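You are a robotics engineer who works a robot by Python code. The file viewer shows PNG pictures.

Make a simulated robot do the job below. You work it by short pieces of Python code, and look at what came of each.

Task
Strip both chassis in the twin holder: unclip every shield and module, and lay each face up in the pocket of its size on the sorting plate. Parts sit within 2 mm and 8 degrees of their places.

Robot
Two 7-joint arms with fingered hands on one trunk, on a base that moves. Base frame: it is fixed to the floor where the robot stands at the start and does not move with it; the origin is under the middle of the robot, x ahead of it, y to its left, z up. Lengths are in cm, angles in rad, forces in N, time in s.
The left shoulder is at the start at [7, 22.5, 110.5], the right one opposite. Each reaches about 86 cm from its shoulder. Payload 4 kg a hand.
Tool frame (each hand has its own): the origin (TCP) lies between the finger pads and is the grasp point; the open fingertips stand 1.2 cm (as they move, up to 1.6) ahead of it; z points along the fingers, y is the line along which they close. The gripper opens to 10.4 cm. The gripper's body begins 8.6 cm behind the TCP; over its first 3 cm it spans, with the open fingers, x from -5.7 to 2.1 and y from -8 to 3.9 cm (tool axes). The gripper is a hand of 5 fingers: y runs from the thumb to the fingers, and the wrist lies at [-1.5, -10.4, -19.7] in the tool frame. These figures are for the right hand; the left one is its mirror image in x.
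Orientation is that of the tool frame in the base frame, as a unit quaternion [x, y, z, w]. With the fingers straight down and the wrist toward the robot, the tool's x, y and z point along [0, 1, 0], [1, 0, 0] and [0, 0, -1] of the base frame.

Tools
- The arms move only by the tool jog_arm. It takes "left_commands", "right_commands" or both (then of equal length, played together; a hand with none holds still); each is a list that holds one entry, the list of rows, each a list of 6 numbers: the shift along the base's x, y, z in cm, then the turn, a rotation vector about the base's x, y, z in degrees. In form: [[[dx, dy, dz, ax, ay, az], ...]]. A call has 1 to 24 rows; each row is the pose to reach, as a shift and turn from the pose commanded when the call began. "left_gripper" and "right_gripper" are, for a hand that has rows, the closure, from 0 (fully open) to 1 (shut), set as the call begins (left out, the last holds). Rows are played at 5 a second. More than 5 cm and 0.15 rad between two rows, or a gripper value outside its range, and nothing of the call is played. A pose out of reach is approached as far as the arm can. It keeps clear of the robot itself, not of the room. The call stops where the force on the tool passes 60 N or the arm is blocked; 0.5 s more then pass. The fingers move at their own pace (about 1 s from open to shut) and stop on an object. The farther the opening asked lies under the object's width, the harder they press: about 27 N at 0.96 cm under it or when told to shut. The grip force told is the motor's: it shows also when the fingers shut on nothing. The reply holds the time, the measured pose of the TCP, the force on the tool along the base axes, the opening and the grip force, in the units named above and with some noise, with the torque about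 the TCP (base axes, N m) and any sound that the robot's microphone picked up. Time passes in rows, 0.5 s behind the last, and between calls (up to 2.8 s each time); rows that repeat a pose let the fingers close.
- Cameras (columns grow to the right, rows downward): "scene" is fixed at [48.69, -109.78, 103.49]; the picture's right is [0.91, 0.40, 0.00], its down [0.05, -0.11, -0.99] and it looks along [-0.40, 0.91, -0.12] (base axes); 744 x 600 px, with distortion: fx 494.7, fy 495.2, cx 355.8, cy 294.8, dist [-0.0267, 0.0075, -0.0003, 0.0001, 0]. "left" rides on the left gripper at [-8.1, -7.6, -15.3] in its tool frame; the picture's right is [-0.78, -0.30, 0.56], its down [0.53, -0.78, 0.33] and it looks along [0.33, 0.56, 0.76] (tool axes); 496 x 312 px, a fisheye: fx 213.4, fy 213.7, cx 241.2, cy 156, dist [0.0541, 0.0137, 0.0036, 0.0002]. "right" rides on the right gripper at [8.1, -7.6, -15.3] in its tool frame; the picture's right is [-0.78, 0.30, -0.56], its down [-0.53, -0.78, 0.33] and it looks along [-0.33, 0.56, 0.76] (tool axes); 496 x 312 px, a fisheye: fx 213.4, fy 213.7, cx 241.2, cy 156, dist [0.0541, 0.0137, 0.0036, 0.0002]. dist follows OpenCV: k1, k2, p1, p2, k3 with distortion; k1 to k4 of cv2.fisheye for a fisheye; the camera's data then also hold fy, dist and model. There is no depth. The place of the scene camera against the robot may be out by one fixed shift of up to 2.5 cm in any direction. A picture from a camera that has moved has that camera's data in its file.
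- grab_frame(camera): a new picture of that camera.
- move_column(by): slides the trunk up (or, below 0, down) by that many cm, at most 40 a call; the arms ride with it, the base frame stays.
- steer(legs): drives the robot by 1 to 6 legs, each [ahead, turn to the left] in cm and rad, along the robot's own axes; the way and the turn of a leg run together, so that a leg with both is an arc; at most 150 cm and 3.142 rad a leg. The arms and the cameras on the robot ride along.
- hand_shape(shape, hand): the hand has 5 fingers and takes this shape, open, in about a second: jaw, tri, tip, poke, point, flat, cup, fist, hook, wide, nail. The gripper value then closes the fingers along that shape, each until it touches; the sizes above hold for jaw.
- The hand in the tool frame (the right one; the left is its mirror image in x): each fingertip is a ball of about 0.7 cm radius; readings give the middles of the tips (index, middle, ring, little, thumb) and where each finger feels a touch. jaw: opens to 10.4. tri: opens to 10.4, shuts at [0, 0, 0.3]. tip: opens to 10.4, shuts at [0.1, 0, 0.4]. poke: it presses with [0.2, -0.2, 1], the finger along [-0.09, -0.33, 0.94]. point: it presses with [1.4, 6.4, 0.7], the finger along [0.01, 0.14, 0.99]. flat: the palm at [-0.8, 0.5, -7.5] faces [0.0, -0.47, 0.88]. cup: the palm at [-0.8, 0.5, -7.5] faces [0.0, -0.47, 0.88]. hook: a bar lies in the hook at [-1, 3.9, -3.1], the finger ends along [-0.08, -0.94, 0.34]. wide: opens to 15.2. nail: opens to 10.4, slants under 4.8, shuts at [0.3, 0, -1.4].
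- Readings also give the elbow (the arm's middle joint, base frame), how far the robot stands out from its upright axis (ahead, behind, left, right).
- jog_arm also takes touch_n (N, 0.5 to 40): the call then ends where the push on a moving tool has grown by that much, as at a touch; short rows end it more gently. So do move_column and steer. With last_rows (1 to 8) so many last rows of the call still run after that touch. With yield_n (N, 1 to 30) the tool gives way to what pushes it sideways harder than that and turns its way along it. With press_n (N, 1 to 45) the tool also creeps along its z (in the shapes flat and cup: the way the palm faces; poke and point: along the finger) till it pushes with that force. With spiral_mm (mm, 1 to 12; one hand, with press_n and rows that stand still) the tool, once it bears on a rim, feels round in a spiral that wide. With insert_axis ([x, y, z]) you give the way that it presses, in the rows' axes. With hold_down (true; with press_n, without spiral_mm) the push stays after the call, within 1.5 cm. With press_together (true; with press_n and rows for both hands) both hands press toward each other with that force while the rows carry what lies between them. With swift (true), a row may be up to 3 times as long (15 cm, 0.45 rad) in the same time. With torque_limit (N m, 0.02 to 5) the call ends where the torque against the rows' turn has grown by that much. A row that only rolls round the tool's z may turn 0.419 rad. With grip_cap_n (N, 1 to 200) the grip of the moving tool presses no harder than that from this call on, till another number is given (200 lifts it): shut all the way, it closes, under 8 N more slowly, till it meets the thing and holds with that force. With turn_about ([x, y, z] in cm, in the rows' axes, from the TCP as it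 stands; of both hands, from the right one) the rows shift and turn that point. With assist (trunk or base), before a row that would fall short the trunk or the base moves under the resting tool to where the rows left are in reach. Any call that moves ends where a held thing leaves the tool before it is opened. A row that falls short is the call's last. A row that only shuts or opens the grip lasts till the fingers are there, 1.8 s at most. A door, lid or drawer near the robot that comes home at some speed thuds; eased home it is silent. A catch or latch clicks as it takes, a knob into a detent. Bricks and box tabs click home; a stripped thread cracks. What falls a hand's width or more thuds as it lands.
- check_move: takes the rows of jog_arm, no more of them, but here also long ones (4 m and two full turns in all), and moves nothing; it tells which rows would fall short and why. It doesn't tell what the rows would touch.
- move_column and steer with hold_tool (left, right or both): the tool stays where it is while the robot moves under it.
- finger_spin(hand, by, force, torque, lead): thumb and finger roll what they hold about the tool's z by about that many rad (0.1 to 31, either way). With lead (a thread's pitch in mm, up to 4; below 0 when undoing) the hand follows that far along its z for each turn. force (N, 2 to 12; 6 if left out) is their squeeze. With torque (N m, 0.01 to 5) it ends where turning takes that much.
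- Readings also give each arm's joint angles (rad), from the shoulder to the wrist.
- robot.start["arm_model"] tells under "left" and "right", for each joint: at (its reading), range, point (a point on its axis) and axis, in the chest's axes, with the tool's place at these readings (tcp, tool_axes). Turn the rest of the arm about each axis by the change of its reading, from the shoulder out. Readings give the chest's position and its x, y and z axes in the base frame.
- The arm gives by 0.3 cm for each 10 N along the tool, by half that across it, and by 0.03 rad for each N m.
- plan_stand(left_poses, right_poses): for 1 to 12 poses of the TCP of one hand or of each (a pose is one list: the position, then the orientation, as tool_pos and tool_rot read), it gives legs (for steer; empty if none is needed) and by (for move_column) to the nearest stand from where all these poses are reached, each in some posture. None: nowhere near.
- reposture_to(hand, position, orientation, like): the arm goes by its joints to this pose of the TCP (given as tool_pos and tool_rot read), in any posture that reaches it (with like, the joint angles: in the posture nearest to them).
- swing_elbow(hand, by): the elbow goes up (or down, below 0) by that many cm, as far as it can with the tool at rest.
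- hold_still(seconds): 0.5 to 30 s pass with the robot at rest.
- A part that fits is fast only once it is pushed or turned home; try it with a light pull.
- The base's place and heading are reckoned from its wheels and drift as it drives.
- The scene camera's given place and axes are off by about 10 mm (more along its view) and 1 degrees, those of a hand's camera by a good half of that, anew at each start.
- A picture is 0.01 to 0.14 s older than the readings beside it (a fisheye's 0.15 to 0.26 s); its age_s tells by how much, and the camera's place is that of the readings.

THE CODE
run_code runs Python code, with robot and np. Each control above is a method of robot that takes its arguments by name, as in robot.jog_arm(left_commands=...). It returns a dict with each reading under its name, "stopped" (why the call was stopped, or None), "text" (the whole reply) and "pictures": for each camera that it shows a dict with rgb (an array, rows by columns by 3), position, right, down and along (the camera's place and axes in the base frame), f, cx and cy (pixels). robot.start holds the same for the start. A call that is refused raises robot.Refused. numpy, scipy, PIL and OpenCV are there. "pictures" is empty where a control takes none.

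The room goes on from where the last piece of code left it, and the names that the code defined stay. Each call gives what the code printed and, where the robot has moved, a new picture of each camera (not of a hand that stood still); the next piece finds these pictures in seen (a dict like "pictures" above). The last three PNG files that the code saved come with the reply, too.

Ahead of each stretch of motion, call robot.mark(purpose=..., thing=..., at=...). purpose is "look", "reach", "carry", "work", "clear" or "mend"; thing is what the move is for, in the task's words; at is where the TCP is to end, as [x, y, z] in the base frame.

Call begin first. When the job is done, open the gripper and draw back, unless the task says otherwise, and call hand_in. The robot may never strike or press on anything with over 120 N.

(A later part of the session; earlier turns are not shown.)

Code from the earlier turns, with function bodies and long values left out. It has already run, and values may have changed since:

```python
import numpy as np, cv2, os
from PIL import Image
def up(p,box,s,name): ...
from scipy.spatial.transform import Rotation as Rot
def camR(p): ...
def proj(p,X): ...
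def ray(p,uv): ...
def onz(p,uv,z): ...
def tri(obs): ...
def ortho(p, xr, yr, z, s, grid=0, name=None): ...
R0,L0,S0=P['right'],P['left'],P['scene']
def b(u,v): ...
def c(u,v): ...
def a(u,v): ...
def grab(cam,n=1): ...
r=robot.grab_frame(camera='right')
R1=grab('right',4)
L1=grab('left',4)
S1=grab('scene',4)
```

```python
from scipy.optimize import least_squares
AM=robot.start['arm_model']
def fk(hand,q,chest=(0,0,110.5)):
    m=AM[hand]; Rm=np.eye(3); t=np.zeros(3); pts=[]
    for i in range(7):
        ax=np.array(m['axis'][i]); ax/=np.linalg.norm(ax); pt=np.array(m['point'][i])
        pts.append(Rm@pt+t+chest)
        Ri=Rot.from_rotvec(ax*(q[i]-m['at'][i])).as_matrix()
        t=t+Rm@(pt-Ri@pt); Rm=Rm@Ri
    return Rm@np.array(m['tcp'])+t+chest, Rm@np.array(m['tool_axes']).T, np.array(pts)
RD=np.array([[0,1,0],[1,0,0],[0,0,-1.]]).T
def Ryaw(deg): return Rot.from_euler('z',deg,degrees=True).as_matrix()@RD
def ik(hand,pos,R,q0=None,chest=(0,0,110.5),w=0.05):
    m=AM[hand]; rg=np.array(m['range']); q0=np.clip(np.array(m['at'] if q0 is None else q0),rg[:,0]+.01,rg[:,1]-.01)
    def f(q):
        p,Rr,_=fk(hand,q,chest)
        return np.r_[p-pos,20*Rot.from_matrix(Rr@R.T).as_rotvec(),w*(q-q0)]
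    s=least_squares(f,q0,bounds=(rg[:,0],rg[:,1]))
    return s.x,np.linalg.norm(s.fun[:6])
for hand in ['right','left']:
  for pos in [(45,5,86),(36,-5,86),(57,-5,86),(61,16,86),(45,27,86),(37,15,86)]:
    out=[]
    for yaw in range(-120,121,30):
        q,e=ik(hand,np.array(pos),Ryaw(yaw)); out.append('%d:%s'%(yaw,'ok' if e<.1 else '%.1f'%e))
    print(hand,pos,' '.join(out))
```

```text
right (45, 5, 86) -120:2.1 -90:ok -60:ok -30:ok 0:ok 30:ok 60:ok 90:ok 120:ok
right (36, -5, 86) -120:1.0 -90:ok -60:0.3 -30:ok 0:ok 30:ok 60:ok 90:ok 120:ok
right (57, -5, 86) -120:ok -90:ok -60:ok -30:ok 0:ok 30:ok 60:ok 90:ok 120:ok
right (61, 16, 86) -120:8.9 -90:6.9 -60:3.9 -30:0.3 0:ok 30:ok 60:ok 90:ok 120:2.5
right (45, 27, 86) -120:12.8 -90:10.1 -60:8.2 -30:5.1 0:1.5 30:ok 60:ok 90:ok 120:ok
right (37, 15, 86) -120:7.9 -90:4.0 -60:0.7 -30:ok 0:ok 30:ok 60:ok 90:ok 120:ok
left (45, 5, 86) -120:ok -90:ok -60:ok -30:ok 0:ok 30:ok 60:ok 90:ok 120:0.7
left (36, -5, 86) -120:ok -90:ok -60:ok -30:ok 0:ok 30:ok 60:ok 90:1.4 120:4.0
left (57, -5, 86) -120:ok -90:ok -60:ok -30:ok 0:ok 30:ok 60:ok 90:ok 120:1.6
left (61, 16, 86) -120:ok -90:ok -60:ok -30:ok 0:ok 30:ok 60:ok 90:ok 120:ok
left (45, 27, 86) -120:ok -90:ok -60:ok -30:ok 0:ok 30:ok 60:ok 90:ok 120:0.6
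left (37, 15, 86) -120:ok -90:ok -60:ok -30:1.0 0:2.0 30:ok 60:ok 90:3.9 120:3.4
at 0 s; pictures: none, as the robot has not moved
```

```python
import pickle
LOG=[]; ST=dict(robot.start); VIEWS={'R0':R1,'L0':L1}
def upd(r):
    for k,v in r.items():
        if k!='pictures': ST[k]=v
    LOG.append({k:v for k,v in r.items() if k!='pictures'}); return r
def pose(h): return np.array(ST[h+'_tool_pos'],float), Rot.from_quat(ST[h+'_tool_rot']).as_matrix()
def yawof(R): return np.degrees(np.arctan2(R[1,1],R[0,1]))
def show(r,h):
    p,R=pose(h)
    print('t',r.get('time_s'),'stop:',r['stopped'],'pos',p,'yaw %.1f'%yawof(R),'zax',np.round(R[:,2],3),'F',r.get(h+'_wrist_force'),'w',r.get(h+'_gripper_width'),'gf',r.get(h+'_gripper_force'),'tips',r[h+'_fingertips'][0],r[h+'_fingertips'][4])
    ex={k:v for k,v in r.items() if k not in robot.start}
    if ex: print('   ',ex)
def path(p0,R0_,wps,v=3.2,w=0.11,nmin=2):
    # smooth rows through waypoints [(pos,R)], as shift/turn from (p0,R0_)
    Ps=[np.array(p0,float)]+[np.array(x[0],float) for x in wps]; Rs=[R0_]+[x[1] for x in wps]
    rv=[Rot.from_matrix(Rs[i+1]@Rs[i].T).as_rotvec() for i in range(len(wps))]
    L=np.array([max(np.linalg.norm(Ps[i+1]-Ps[i])/v,np.linalg.norm(rv[i])/w,1e-3) for i in range(len(wps))])
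    cum=np.r_[0,np.cumsum(L)]; n=int(max(nmin,np.ceil(cum[-1]*1.0)+ (1 if cum[-1]>1.5 else 0)))
    n=min(n,24); rows=[]
    for k in range(1,n+1):
        u=k/n; s=(0.55*u+0.45*(3*u*u-2*u**3))*cum[-1]
        i=min(np.searchsorted(cum,s-1e-9)-1,len(L)-1); i=max(i,0); f=(s-cum[i])/L[i]
        p=Ps[i]+(Ps[i+1]-Ps[i])*f; R=Rot.from_rotvec(rv[i]*f).as_matrix()@Rs[i]
        rows.append([float(x) for x in np.r_[p-Ps[0],np.degrees(Rot.from_matrix(R@R0_.T).as_rotvec())]])
    return rows
def jog(h,rows,g=None,quiet=False,**kw):
    a={h+'_commands':[[[float(x) for x in r] for r in rows]]}
    if g is not None: a[h+'_gripper']=float(g)
    r=upd(robot.jog_arm(**a,**kw))
    if not quiet: show(r,h)
    return r
def go(h,wps,g=None,v=3.2,w=0.11,nmin=2,**kw):
    p,R=pose(h); return jog(h,path(p,R,wps,v,w,nmin),g,**kw)
def snap(h,name,n=4):
    p=grab(h,n); p['tool']=pose(h); p['tips']=np.array(ST[h+'_fingertips']); p['hand']=h; p['w']=ST[h+'_gripper_width']; p['q']=ST[h+'_joint angles']; VIEWS[name]=p; return p
R1['tool']=pose('right');R1['hand']='right';L1['tool']=pose('left');L1['hand']='left'
robot.mark(purpose='reach',thing='large shield',at=[45.3,5.3,88])
r=upd(robot.hand_shape(shape='nail',hand='right')); print(r['text'])
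r=go('right',[((48,1,97),Ryaw(0))],g=0.62)
print(r['text'])
p=snap('right','r1')
print(p['position'])
ortho(p,(31,66),(-11,31),86.8,28,2,'a.png'); up(p,(0,0,496,312),2.5,'b.png')
```

```text
time_s: 0.9
left_tool_pos: [48.16, 31.3, 115.98]
left_tool_rot: [0.706, 0.708, 0.0, 0.0]
left_wrist_force: [0.6, -0.3, -0.4]
left_ft_torque: [-0.01, 0.04, 0.03]
left_gripper_width: 10.36
left_gripper_force: 0.0
left_shape: jaw
left_fingertips: [[-0.6, 5.78, 0.25], [1.11, 5.86, 0.37], [2.82, 6.03, -0.01], [4.31, 5.69, -1.91], [0.02, -5.96, 0.16]]
left_joint angles: [1.538, 0.963, -0.62, 1.874, 1.3, -2.011, 0.668]
left_elbow: [26.8, 48.91, 111.68]
right_tool_pos: [50.71, -3.83, 112.05]
right_tool_rot: [0.708, 0.707, 0.0, 0.0]
right_wrist_force: [0.2, -0.2, 0.1]
right_ft_torque: [0.0, 0.04, 0.01]
right_gripper_width: 10.29
right_gripper_force: 0.0
right_shape: nail
right_fingertips: [[0.01, 5.85, 0.32], [-0.91, -0.36, -4.34], [-2.47, -0.68, -5.19], [-3.65, -0.79, -5.62], [-0.01, -5.95, 0.19]]
right_joint angles: [1.681, 0.325, -1.002, 1.792, 1.114, -2.011, 1.216]
right_elbow: [38.63, -31.37, 114.85]
trunk travel left (down, up): [-60.0, 34.0]
robot x, y, heading: [-0.08, 0.05, -0.001]
stands out: [57.4, 27.0, 57.0, 38.5]
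chest position: [-0.02, 0.02, 110.56]
chest axes: [[1.0, 0.0, -0.0001], [0.0, 1.0, -0.0001], [0.0001, 0.0001, 1.0]]
t 2.8 stop: None pos [48.13  0.89 97.07] yaw -0.1 zax [ 0.  0. -1.] F [-0.6, -0.2, -0.4] w 4.12 gf 0.1 tips [0.19, 2.65, -1.4] [0.11, -2.76, -1.49]
    {"right joints allow a turn about the tool's z of": [2.094, -4.014]}
time_s: 2.8
left_tool_pos: [48.19, 31.31, 115.95]
left_tool_rot: [0.706, 0.708, -0.001, 0.0]
left_wrist_force: [-0.3, -0.1, -0.5]
left_ft_torque: [0.02, 0.0, 0.01]
left_gripper_width: 10.36
left_gripper_force: 0.1
left_shape: jaw
left_fingertips: [[-0.6, 5.78, 0.25], [1.11, 5.86, 0.37], [2.82, 6.03, -0.01], [4.31, 5.69, -1.91], [0.02, -5.96, 0.16]]
left_joint angles: [1.538, 0.963, -0.62, 1.873, 1.299, -2.011, 0.668]
left_elbow: [26.82, 48.63, 111.5]
right_tool_pos: [48.13, 0.89, 97.07]
right_tool_rot: [0.708, 0.707, 0.0, 0.0]
right_wrist_force: [-0.6, -0.2, -0.4]
right_ft_torque: [-0.01, -0.03, 0.01]
right_gripper_width: 4.12
right_gripper_force: 0.1
right_shape: nail
right_fingertips: [[0.19, 2.65, -1.4], [-0.93, -0.25, -4.64], [-2.54, -0.72, -5.49], [-3.53, -0.88, -6.21], [0.11, -2.76, -1.49]]
right_joint angles: [1.625, 0.33, -1.421, 1.99, 1.035, -1.737, 1.571]
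right_elbow: [38.59, -31.15, 112.42]
right joints allow a turn about the tool's z of: [2.094, -4.014]
trunk travel left (down, up): [-60.0, 34.0]
robot x, y, heading: [-0.08, 0.05, -0.001]
stands out: [56.0, 27.0, 57.0, 37.3]
chest position: [-0.01, 0.03, 110.54]
chest axes: [[1.0, 0.0, -0.0002], [0.0, 1.0, -0.0002], [0.0002, 0.0002, 1.0]]
[ 40.55   8.91 112.28]
at 3 s; pictures: scene, right, a.png, b.png
```

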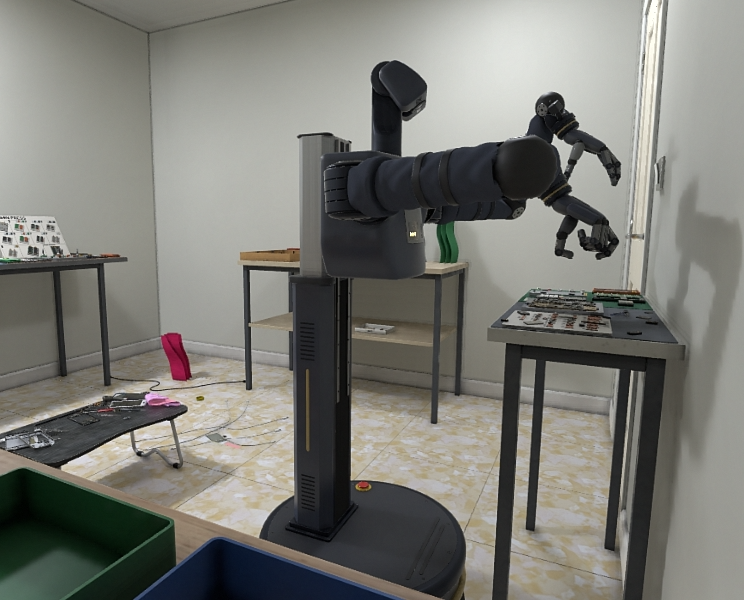

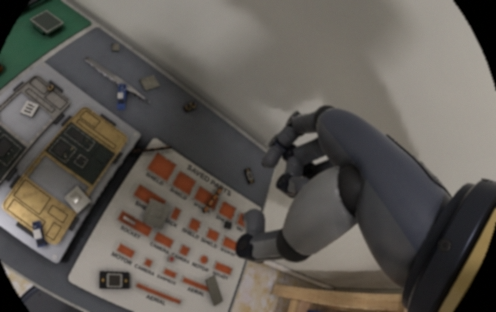

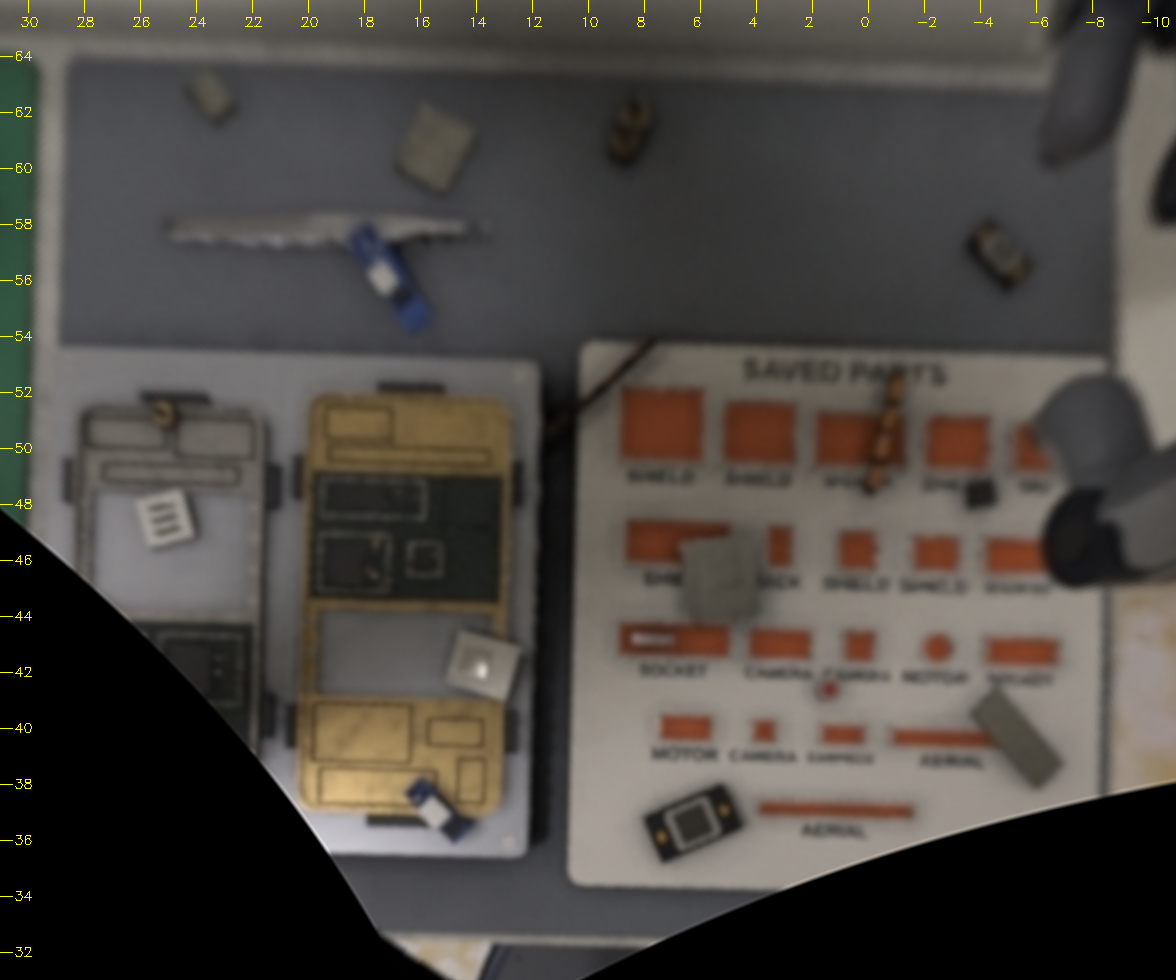

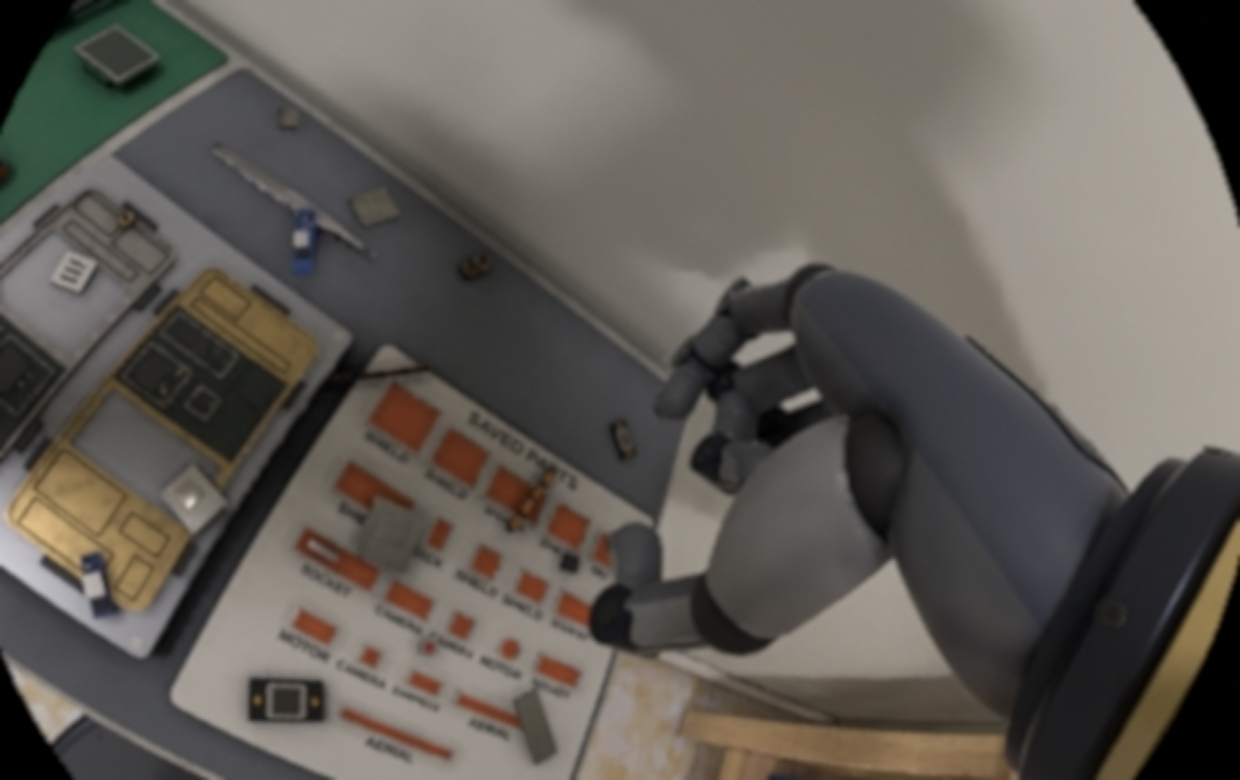

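```python
# pocket guesses in view r1 at z=86.8 : (x,y,sx,sy)
PK0={1:(50.85,7.35,2.5,2.9),2:(50.55,3.85,2.2,2.5),3:(50.3,0.3,1.9,3.1),4:(50.2,-3.2,1.9,2.2),5:(50,-6.1,1.7,1.6),
6:(46.6,6.8,1.4,3.7),7:(46.5,3.15,1.4,0.8),8:(46.35,0.4,1.4,1.3),9:(46.25,-2.4,1.2,1.6),10:(46.15,-5.5,1.2,2.5),
11:(43.1,6.9,1.1,3.9),12:(43.0,3.15,1.1,2.2),13:(42.9,0.3,1.1,1.1),14:(42.85,-2.5,1.1,1.1),15:(42.7,-5.5,1.0,2.6),
16:(40.0,6.5,0.9,1.8),17:(39.85,3.7,0.8,0.8),18:(39.75,0.9,0.7,1.6),19:(39.6,-3.1,0.6,4.4),20:(37.05,1.15,0.5,5.5)}
def orange(im):
    f=im.astype(float); return (f[...,0]-f[...,1])/(f[...,0]+20)
def pocket_uv(p,x,y,sx,sy,z,m=0.5,it=3):
    for i in range(it):
        xr=(x-sx/2-m,x+sx/2+m); yr=(y-sy/2-m,y+sy/2+m); s=30
        im=ortho(p,xr,yr,z,s).astype(float)
        o=im[...,0]-im[...,1]; bd=np.r_[o[0],o[-1],o[:,0],o[:,-1]]; o=o-np.median(bd); o=np.clip(o/np.percentile(o,97),0.25,0.75)-0.25
        I,J=np.indices(o.shape); x=xr[1]-((o*I).sum()/o.sum()+.5)/s; y=yr[1]-((o*J).sum()/o.sum()+.5)/s
    return proj(p,np.array([x,y,z])),(x,y)
ids=[1,2,4,8,9,12,13,14,15,16,17,18,20]
OBS={}
for nm,z in [('r1',86.8),('R0',86.8),('L0',86.8)]:
    p=VIEWS[nm]; OBS[nm]={}
    for k in ids:
        if nm=='L0' and k in (15,20): continue
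        x,y,sx,sy=PK0[k]
        uv,xy=pocket_uv(p,x,y,sx,sy,z); OBS[nm][k]=uv
for k in ids:
    print(k,tri([(VIEWS[n],OBS[n][k]) for n in ['r1','R0']]))
def corr(p,c):
    # c: shift (tool axes, cm), turn (camera axes, rad), scale of f
    q=dict(p); Rc=camR(p); q['position']=np.array(p['position'])+p['tool'][1]@c[:3]
    Rn=Rot.from_rotvec(c[3:6]).as_matrix()@Rc; q['right'],q['down'],q['along']=Rn
    if len(c)>6: q['f']=p['f']*(1+c[6]); q['fy']=p['fy']*(1+c[6])
    return q
def f(v):
    cr=v[:6];cl=v[6:12];z=v[12];xy=v[13:].reshape(-1,2);res=[]
    for nm in OBS:
        q=corr(VIEWS[nm],cr if VIEWS[nm]['hand']=='right' else cl)
        for i,k in enumerate(ids):
            if k in OBS[nm]: res+=list((proj(q,np.r_[xy[i],z])-OBS[nm][k])/0.15)
    return np.r_[res,cr[:3]/.35,cr[3:]/.006,cl[:3]/.35,cl[3:]/.006]
s=least_squares(f,np.r_[np.zeros(12),86,np.array([PK0[k][:2] for k in ids]).ravel()])
print(np.round(s.x[:13],3),np.std(s.fun)); print(np.sqrt(np.diag(np.linalg.inv(s.jac.T@s.jac)))[:15].round(3)); print(s.x[13:].reshape(-1,2).round(2))
CAL={'right':s.x[:6],'left':s.x[6:12]}; ZP=s.x[12]
```

```text
1 (array([51.01695186,  7.41714448, 86.47578161]), [array([-0.3, -0.9]), array([0.2, 0.6])])
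2 (array([50.73982103,  3.86771279, 86.43250862]), [array([-0.2, -0.7]), array([0.1, 0.5])])
4 (array([50.46142121, -3.49001454, 86.1179059 ]), [array([-0.1, -0.4]), array([0. , 0.3])])
8 (array([46.43243958,  0.29151387, 86.50305651]), [array([-0. , -0.4]), array([0. , 0.3])])
9 (array([46.32294668, -2.57852103, 86.45419174]), [array([-0. , -0.3]), array([0. , 0.2])])
12 (array([43.00487997,  3.17331154, 86.9690463 ]), [array([-0. , -0.3]), array([-0. ,  0.2])])
13 (array([42.94600232,  0.25590951, 86.62752478]), [array([-0. , -0.2]), array([0. , 0.2])])
14 (array([42.88554635, -2.64260672, 86.41569867]), [array([-0. , -0.1]), array([0. , 0.1])])
15 (array([42.76435493, -5.83268156, 86.19055611]), [array([-0., -0.]), array([0., 0.])])
16 (array([40.02193633,  6.57442191, 87.5296458 ]), [array([ 0. , -0.1]), array([-0. ,  0.1])])
17 (array([39.889302  ,  3.76797119, 87.13499333]), [array([-0., -0.]), array([0., 0.])])
18 (array([39.75076721,  0.91275934, 86.83930649]), [array([-0. ,  0.1]), array([ 0., -0.])])
20 (array([37.05716738,  1.20088738, 86.9342013 ]), [array([-0.1,  0.3]), array([ 0.1, -0.2])])
[ 1.1700e-01 -1.1500e-01  5.9000e-02  1.0000e-03 -1.6000e-02  1.0000e-02
 -1.1700e-01  1.0800e-01 -5.9000e-02 -2.0000e-03  1.0000e-03  3.0000e-03
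  8.5699e+01] 0.4445648513004062
[0.264 0.272 0.26  0.004 0.002 0.002 0.264 0.272 0.26  0.004 0.004 0.004
 0.276 0.278 0.275]
[[51.28  6.91]
 [51.    3.27]
 [50.68 -4.21]
 [46.62 -0.43]
 [46.51 -3.39]
 [43.11  2.48]
 [43.04 -0.5 ]
 [42.98 -3.44]
 [42.85 -6.64]
 [39.97  6.01]
 [39.86  3.08]
 [39.73  0.13]
 [36.92  0.41]]
at 3 s; pictures: none, as the robot has not moved
```

```python
def V(nm): 
    p=VIEWS[nm]; return corr(p,CAL[p['hand']])
def sharpen(im,sig=1.2,it=12):
    f=im.astype(np.float32)/255+1e-3; e=f.copy()
    for i in range(it):
        e=e*cv2.GaussianBlur(f/np.maximum(cv2.GaussianBlur(e,(0,0),sig),1e-4),(0,0),sig)
    return np.clip(e*255,0,255).astype(np.uint8)
def VS(nm,sig=1.0,it=15,gain=1.3):
    q=V(nm); q['rgb']=np.clip(sharpen(q['rgb'],sig,it)*gain,0,255).astype(np.uint8); return q
def tipview(nm,name,box=(200,110,340,270),s=6):
    q=VS(nm); x0,y0,x1,y1=box
    im=cv2.resize(q['rgb'][y0:y1,x0:x1],None,fx=s,fy=s,interpolation=cv2.INTER_CUBIC)
    pp,R=q['tool']
    for i in (0,4):
        X=pp+R@q['tips'][i]; uv=proj(q,X); rad=0.7*q['f']/np.linalg.norm(X-q['position'])
        c=((uv-[x0,y0]+.5)*s-.5); cv2.circle(im,(int(c[0]),int(c[1])),int(rad*s),(0,255,0),1)
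    if name: Image.fromarray(im).save(name)
    return im
tipview('r1','a.png')
ortho(VS('r1'),(32,56),(-11,13),85.8,45,1,'b.png')
ortho(VS('r1'),(34,66),(7,31),86,36,1,'c.png')
```

```text
at 3 s; pictures: a.png, b.png, c.png
```

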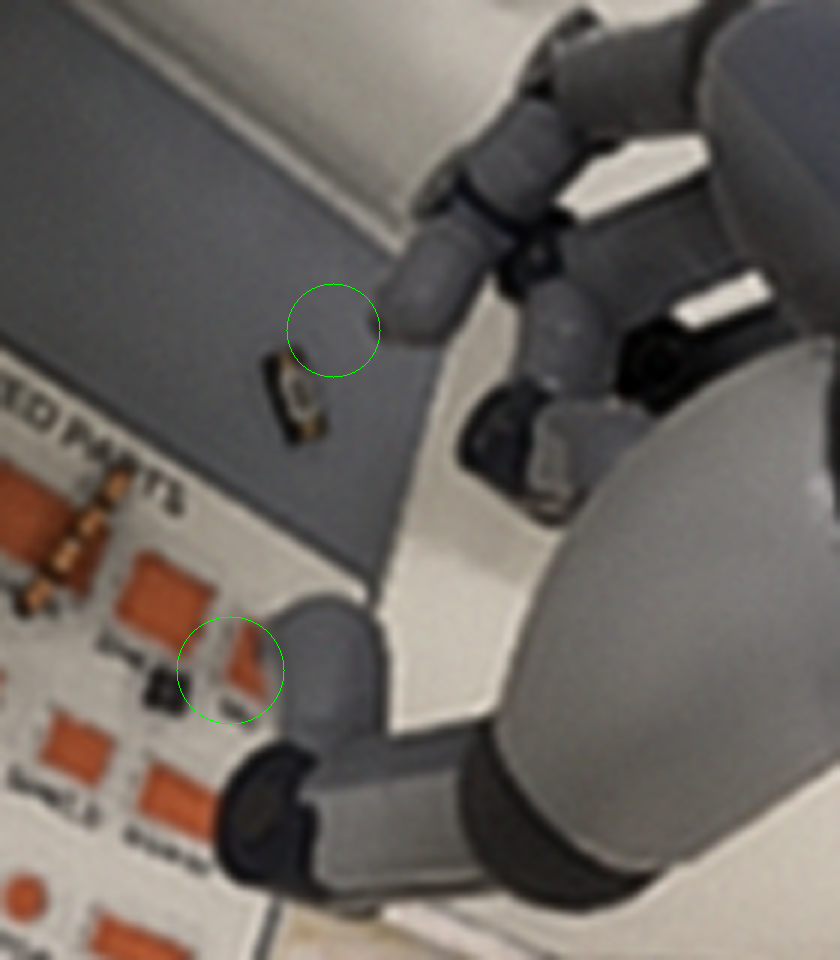

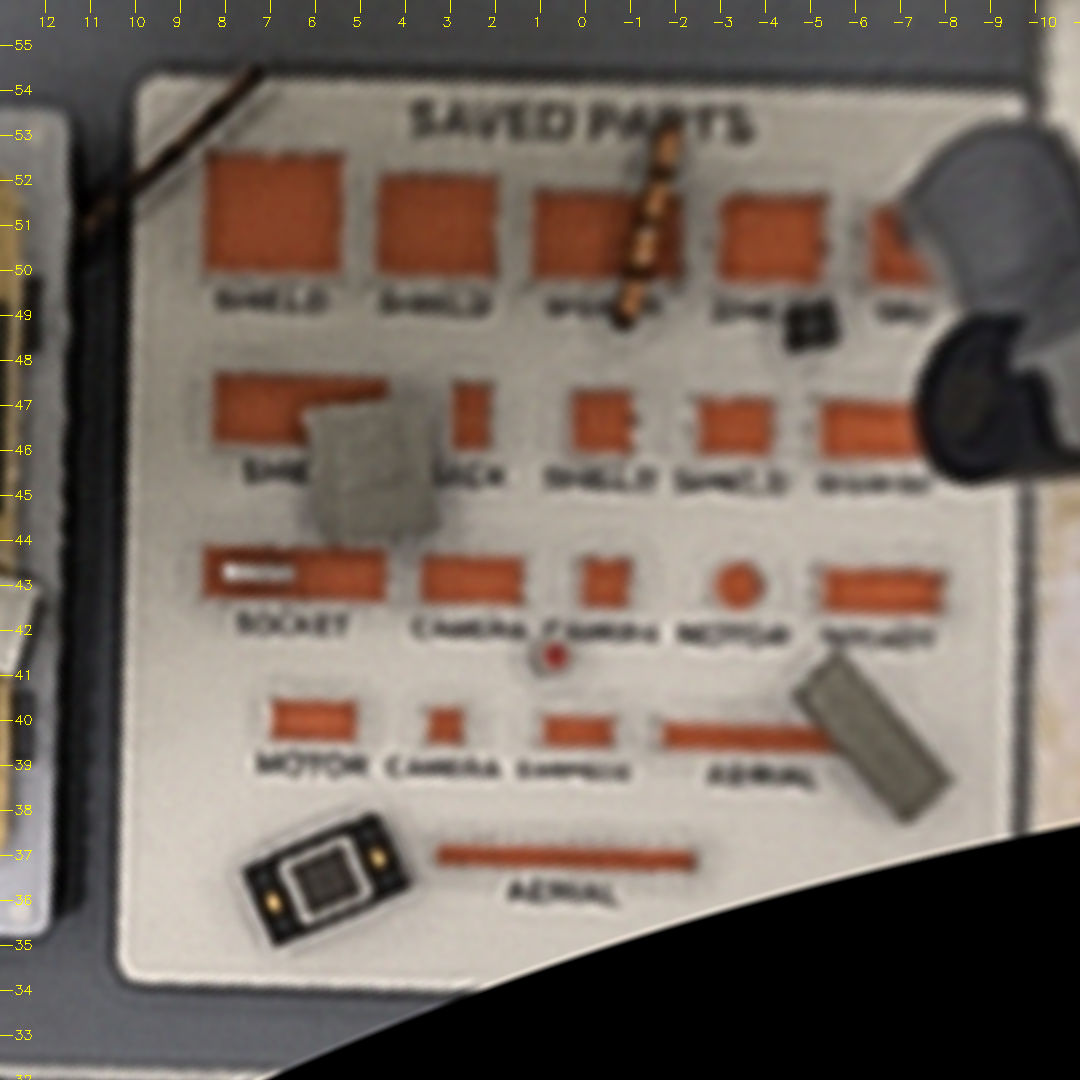

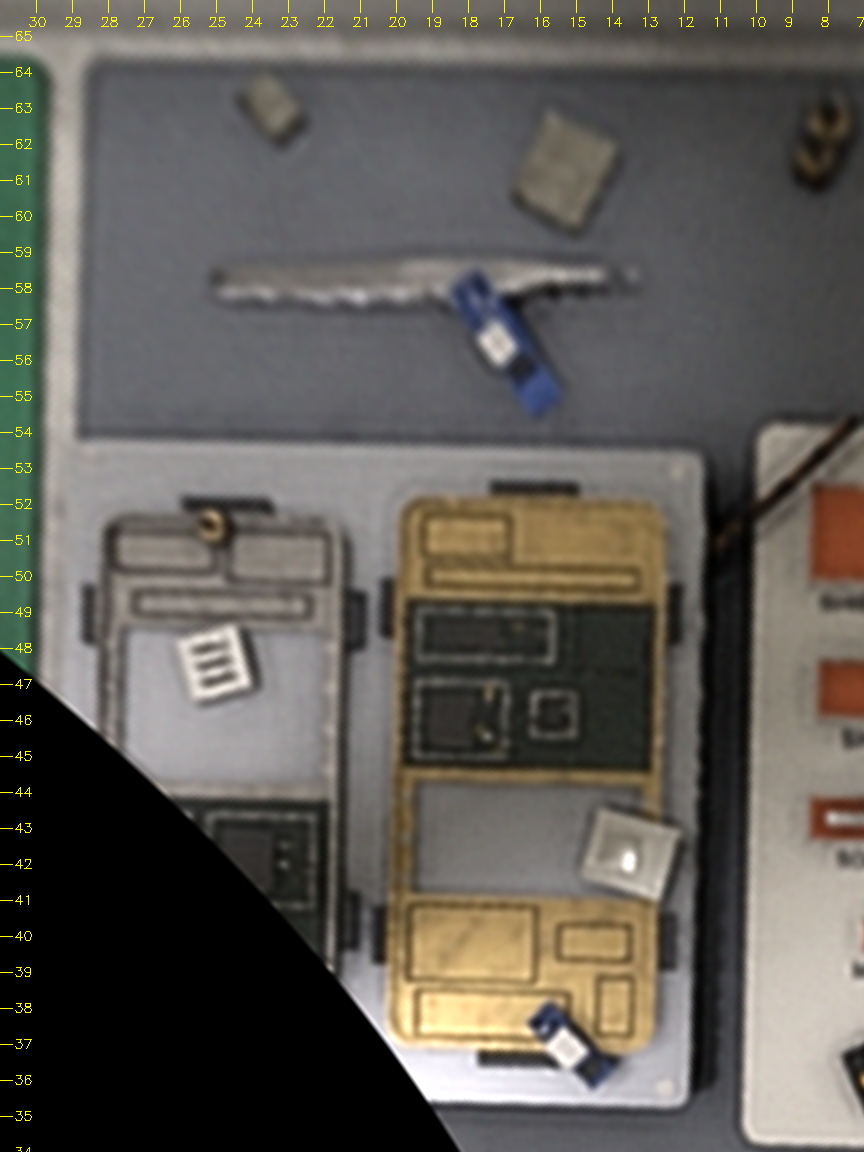

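```python
R1['tips']=np.array(robot.start['right_fingertips']);L1['tips']=np.array(robot.start['left_fingertips'])
def tipview2(q,box,s=6,ids=(0,1,2,3,4)):
    x0,y0,x1,y1=box
    im=cv2.resize(np.clip(sharpen(q['rgb'],1.0,15)[y0:y1,x0:x1]*1.5,0,255).astype(np.uint8),None,fx=s,fy=s,interpolation=cv2.INTER_CUBIC)
    pp,R=q['tool']
    for i in ids:
        X=pp+R@q['tips'][i]; uv=proj(q,X); rad=0.7*q['f']/np.linalg.norm(X-q['position'])
        c=((uv-[x0,y0]+.5)*s-.5); cv2.circle(im,(int(c[0]),int(c[1])),int(rad*s),(0,255,0),1); print(i,uv.round(1),round(rad,1))
    return im
Image.fromarray(tipview2(R1,(200,110,340,290))).save('a.png')
Image.fromarray(tipview2(L1,(145,110,285,290))).save('b.png')
Image.fromarray(tipview2(VIEWS['r1'],(200,110,340,290))).save('c.png')
```

```text
0 [250.6 143.6] 6.8
1 [262.6 151. ] 6.6
2 [276.5 158.8] 6.4
3 [298.2 162.1] 6.6
4 [215.8 260.1] 8.5
0 [231.9 143.8] 6.9
1 [220.  152.8] 6.6
2 [205.7 159. ] 6.5
3 [183.9 163.3] 6.7
4 [267.4 261.8] 8.6
0 [257.1 165.3] 7.9
1 [285.8 191.9] 9.5
2 [307.8 205.1] 9.4
3 [323.5 211. ] 9.3
4 [240.1 222.3] 9.0
at 3 s; pictures: a.png, b.png, c.png
```

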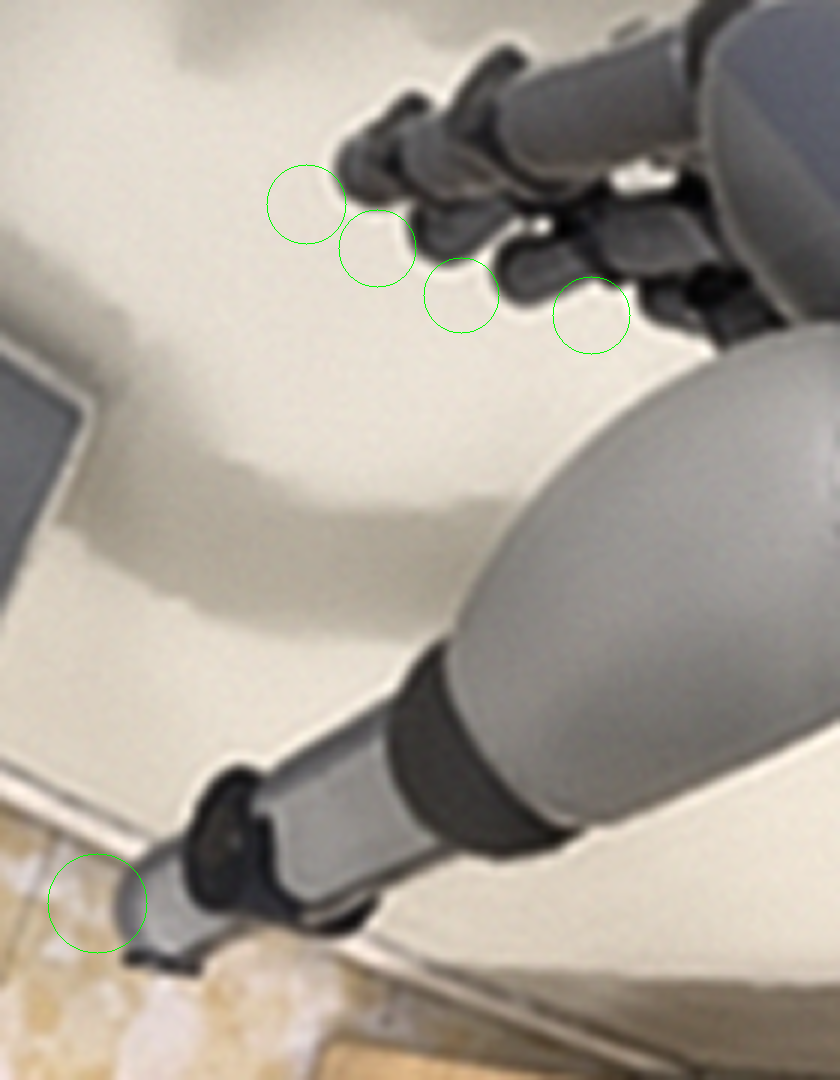

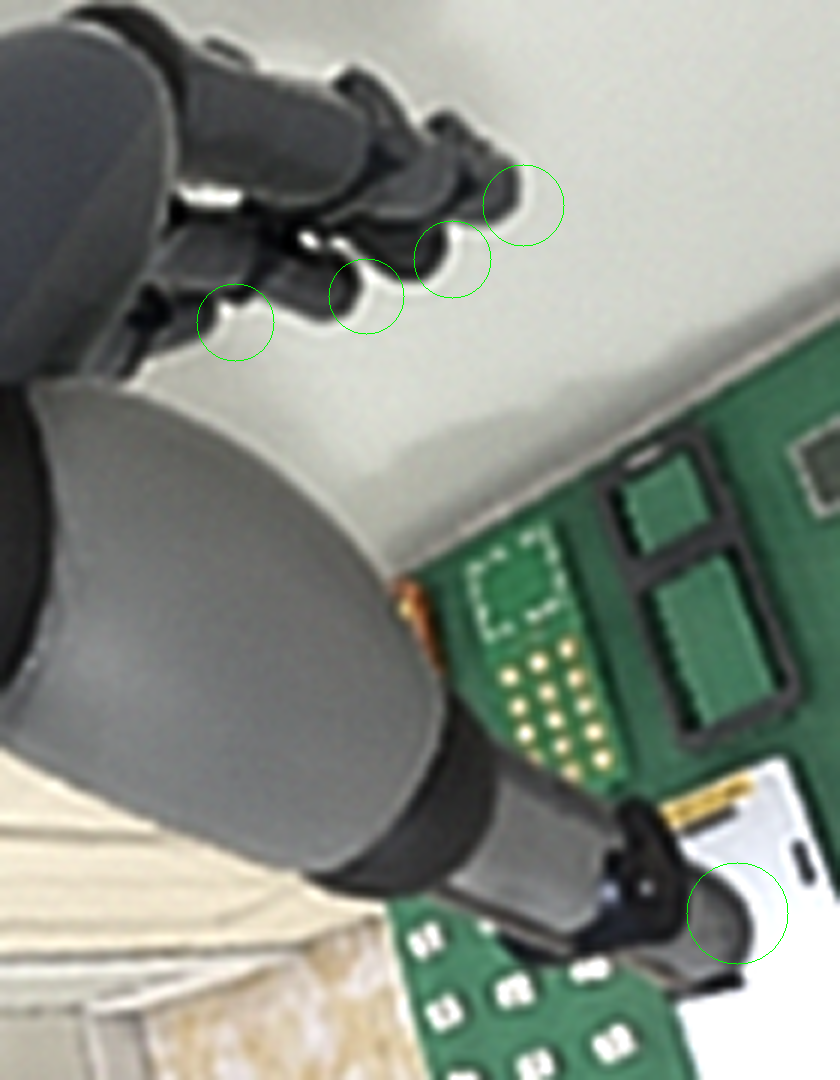

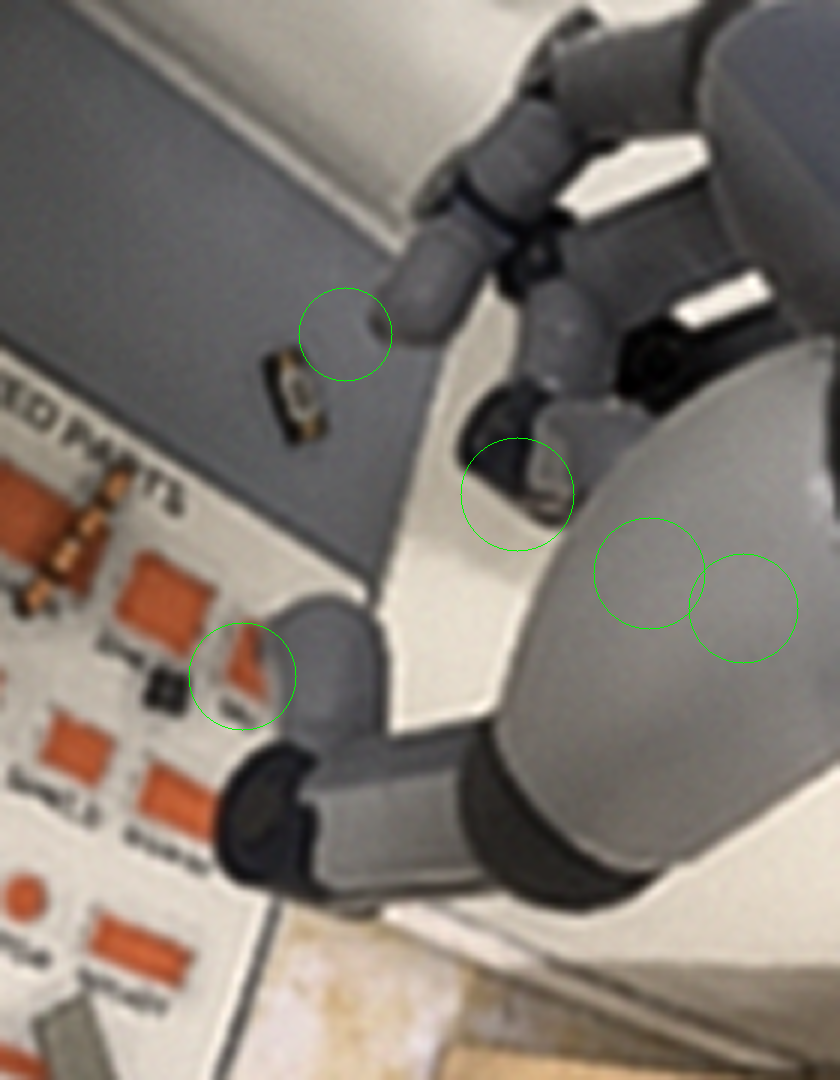

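```python
robot.mark(purpose='reach',thing='large shield',at=[45.6,4.4,89])
r=go('right',[((45.6,4.3,89.0),Ryaw(100))],g=0.675,w=0.12)
p=snap('right','r2')
print(p['position'],ST['right_joint angles'])
ortho(VS('r2'),(32,56),(-11,13),85.8,45,1,'a.png'); up(VS('r2'),(0,0,496,312),2.5,'b.png')
```

```text
t 6.4 stop: None pos [45.57  4.34 89.1 ] yaw 100.2 zax [ 0.002 -0.002 -1.   ] F [-1.1, 0.0, 0.0] w 3.3 gf 0.1 tips [0.17, 2.38, -1.23] [0.1, -2.54, -1.51]
    {"right joints allow a turn about the tool's z of": [3.316, -2.618]}
[ 38.83  -4.69 104.32] [1.388, 0.428, -1.391, 1.709, 1.737, -1.129, -0.545]
at 6 s; pictures: scene, right, a.png, b.png
```

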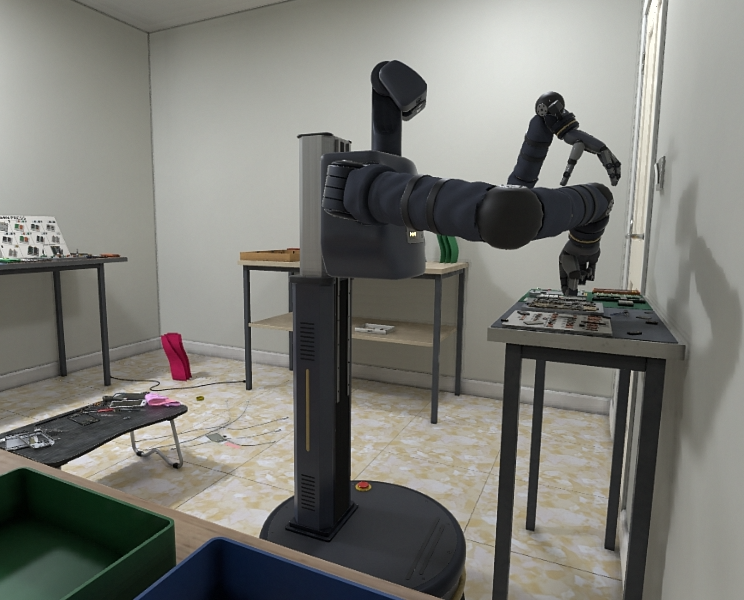

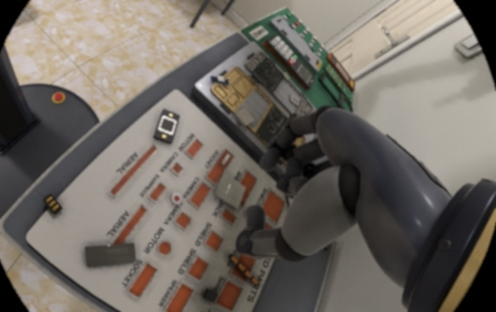

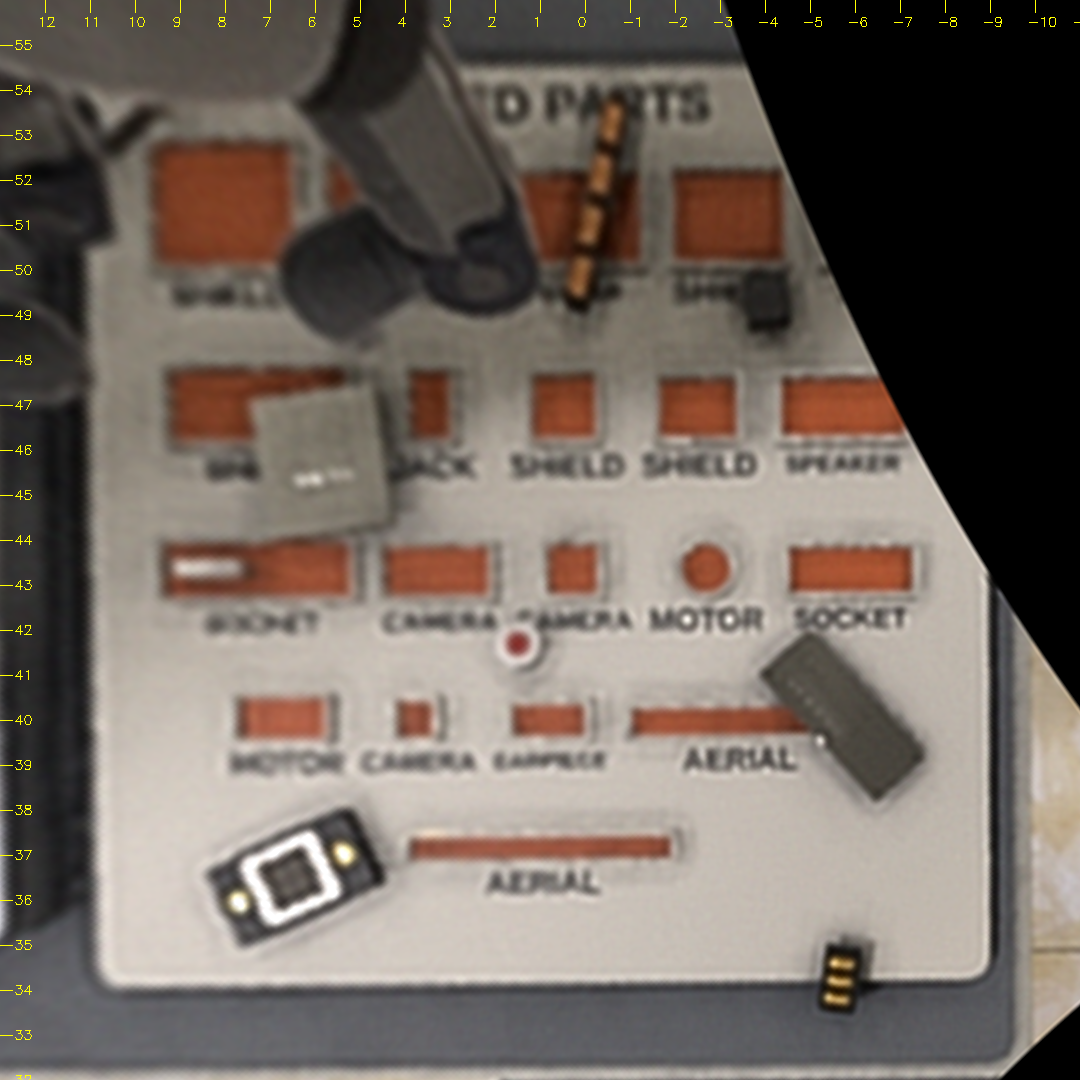

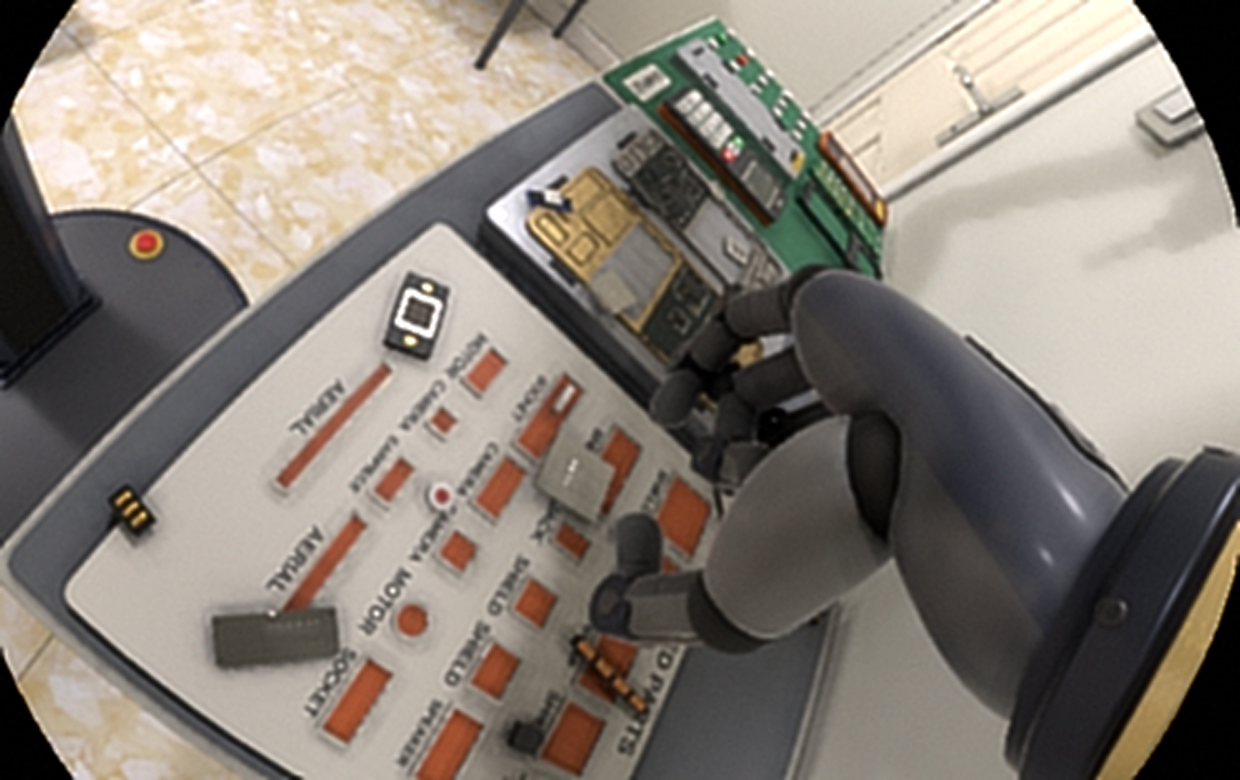

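```python
PXY={k:np.array(s.x[13:].reshape(-1,2)[i]) for i,k in enumerate(ids)}
def addobs(nm,ks,off=(0,0),m=0.45):
    q=V(nm); OBS[nm]={}
    for k in ks:
        uv,xy=pocket_uv(q,PXY[k][0]+off[0],PXY[k][1]+off[1],PK0[k][2],PK0[k][3],ZP,m=m,it=4); OBS[nm][k]=uv
addobs('r2',[1,8,9,12,13,14,15,16,17,18,20],(0.3,0.8))
def BA(verbose=True,tipw=0):
    global CAL,ZP,PXY,VC
    ks=sorted({k for o in OBS.values() for k in o}); nms=list(OBS)
    def f(v):
        cr=v[:7];cl=v[7:14];z=v[14];xy=v[15:15+2*len(ks)].reshape(-1,2);vc=v[15+2*len(ks):].reshape(-1,6);res=[]
        for j,nm in enumerate(nms):
            c=(cr if VIEWS[nm]['hand']=='right' else cl).copy(); c[:6]+=vc[j]
            q=corr(VIEWS[nm],c); kk=list(OBS[nm])
            X=np.array([np.r_[xy[ks.index(k)],z] for k in kk])
            res+=list(((proj(q,X)-np.array([OBS[nm][k] for k in kk]))/0.2).ravel())
        return np.r_[res,cr[:3]/.6,cr[3:6]/.01,cr[6]/.002,cl[:3]/.6,cl[3:6]/.01,cl[6]/.002,(vc[:,:3]/.02).ravel(),(vc[:,3:]/.0007).ravel()]
    x0=np.r_[np.r_[CAL['right'],0][:7],np.r_[CAL['left'],0][:7],ZP,np.array([PXY[k] for k in ks]).ravel(),np.zeros(6*len(nms))]
    s=least_squares(f,x0,loss='soft_l1',x_scale='jac')
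    CAL={'right':s.x[:7],'left':s.x[7:14]}; ZP=s.x[14]
    for i,k in enumerate(ks): PXY[k]=s.x[15+2*i:17+2*i]
    VC={nm:s.x[15+2*len(ks):].reshape(-1,6)[j] for j,nm in enumerate(nms)}
    if verbose:
        np.set_printoptions(suppress=True,linewidth=160)
        print('R',s.x[:7].round(4),'\nL',s.x[7:14].round(4),'\nZP',ZP.round(3),'rms',np.std(s.fun).round(2))
        print('sd',np.sqrt(np.diag(np.linalg.inv(s.jac.T@s.jac)))[:17].round(3))
        print({k:PXY[k].round(2).tolist() for k in ks})
        print({k:v[:3].round(2).tolist() for k,v in VC.items()})
BA()
im1=tipview('r2',None);im2=tipview('R0',None,box=(200,110,340,270));Image.fromarray(np.hstack([im1,im2])).save('a.png')
ortho(VS('r2'),(32,56),(-11,13),ZP,45,1,'b.png')
```

```text
R [ 0.4637 -0.2599  0.0137  0.0059 -0.015   0.007   0.0003] 
L [ 0.1268 -0.0843 -0.0131 -0.0025  0.0008  0.0002 -0.    ] 
ZP 85.94 rms 3.61
sd [0.105 0.12  0.443 0.006 0.003 0.005 0.002 0.283 0.337 0.443 0.007 0.007 0.007 0.002 0.457 0.062 0.062]
{1: [50.95, 7.28], 2: [50.67, 3.66], 4: [50.32, -3.76], 8: [46.3, 0.0], 9: [46.19, -2.92], 12: [42.83, 2.9], 13: [42.76, -0.06], 14: [42.7, -2.99], 15: [42.58, -6.17], 16: [39.71, 6.42], 17: [39.6, 3.51], 18: [39.48, 0.57], 20: [36.68, 0.85]}
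{'r1': [0.0, -0.0, -0.02], 'R0': [-0.0, 0.0, 0.01], 'L0': [0.0, -0.0, -0.0], 'r2': [0.0, -0.0, 0.01]}
at 6 s; pictures: a.png, b.png
```

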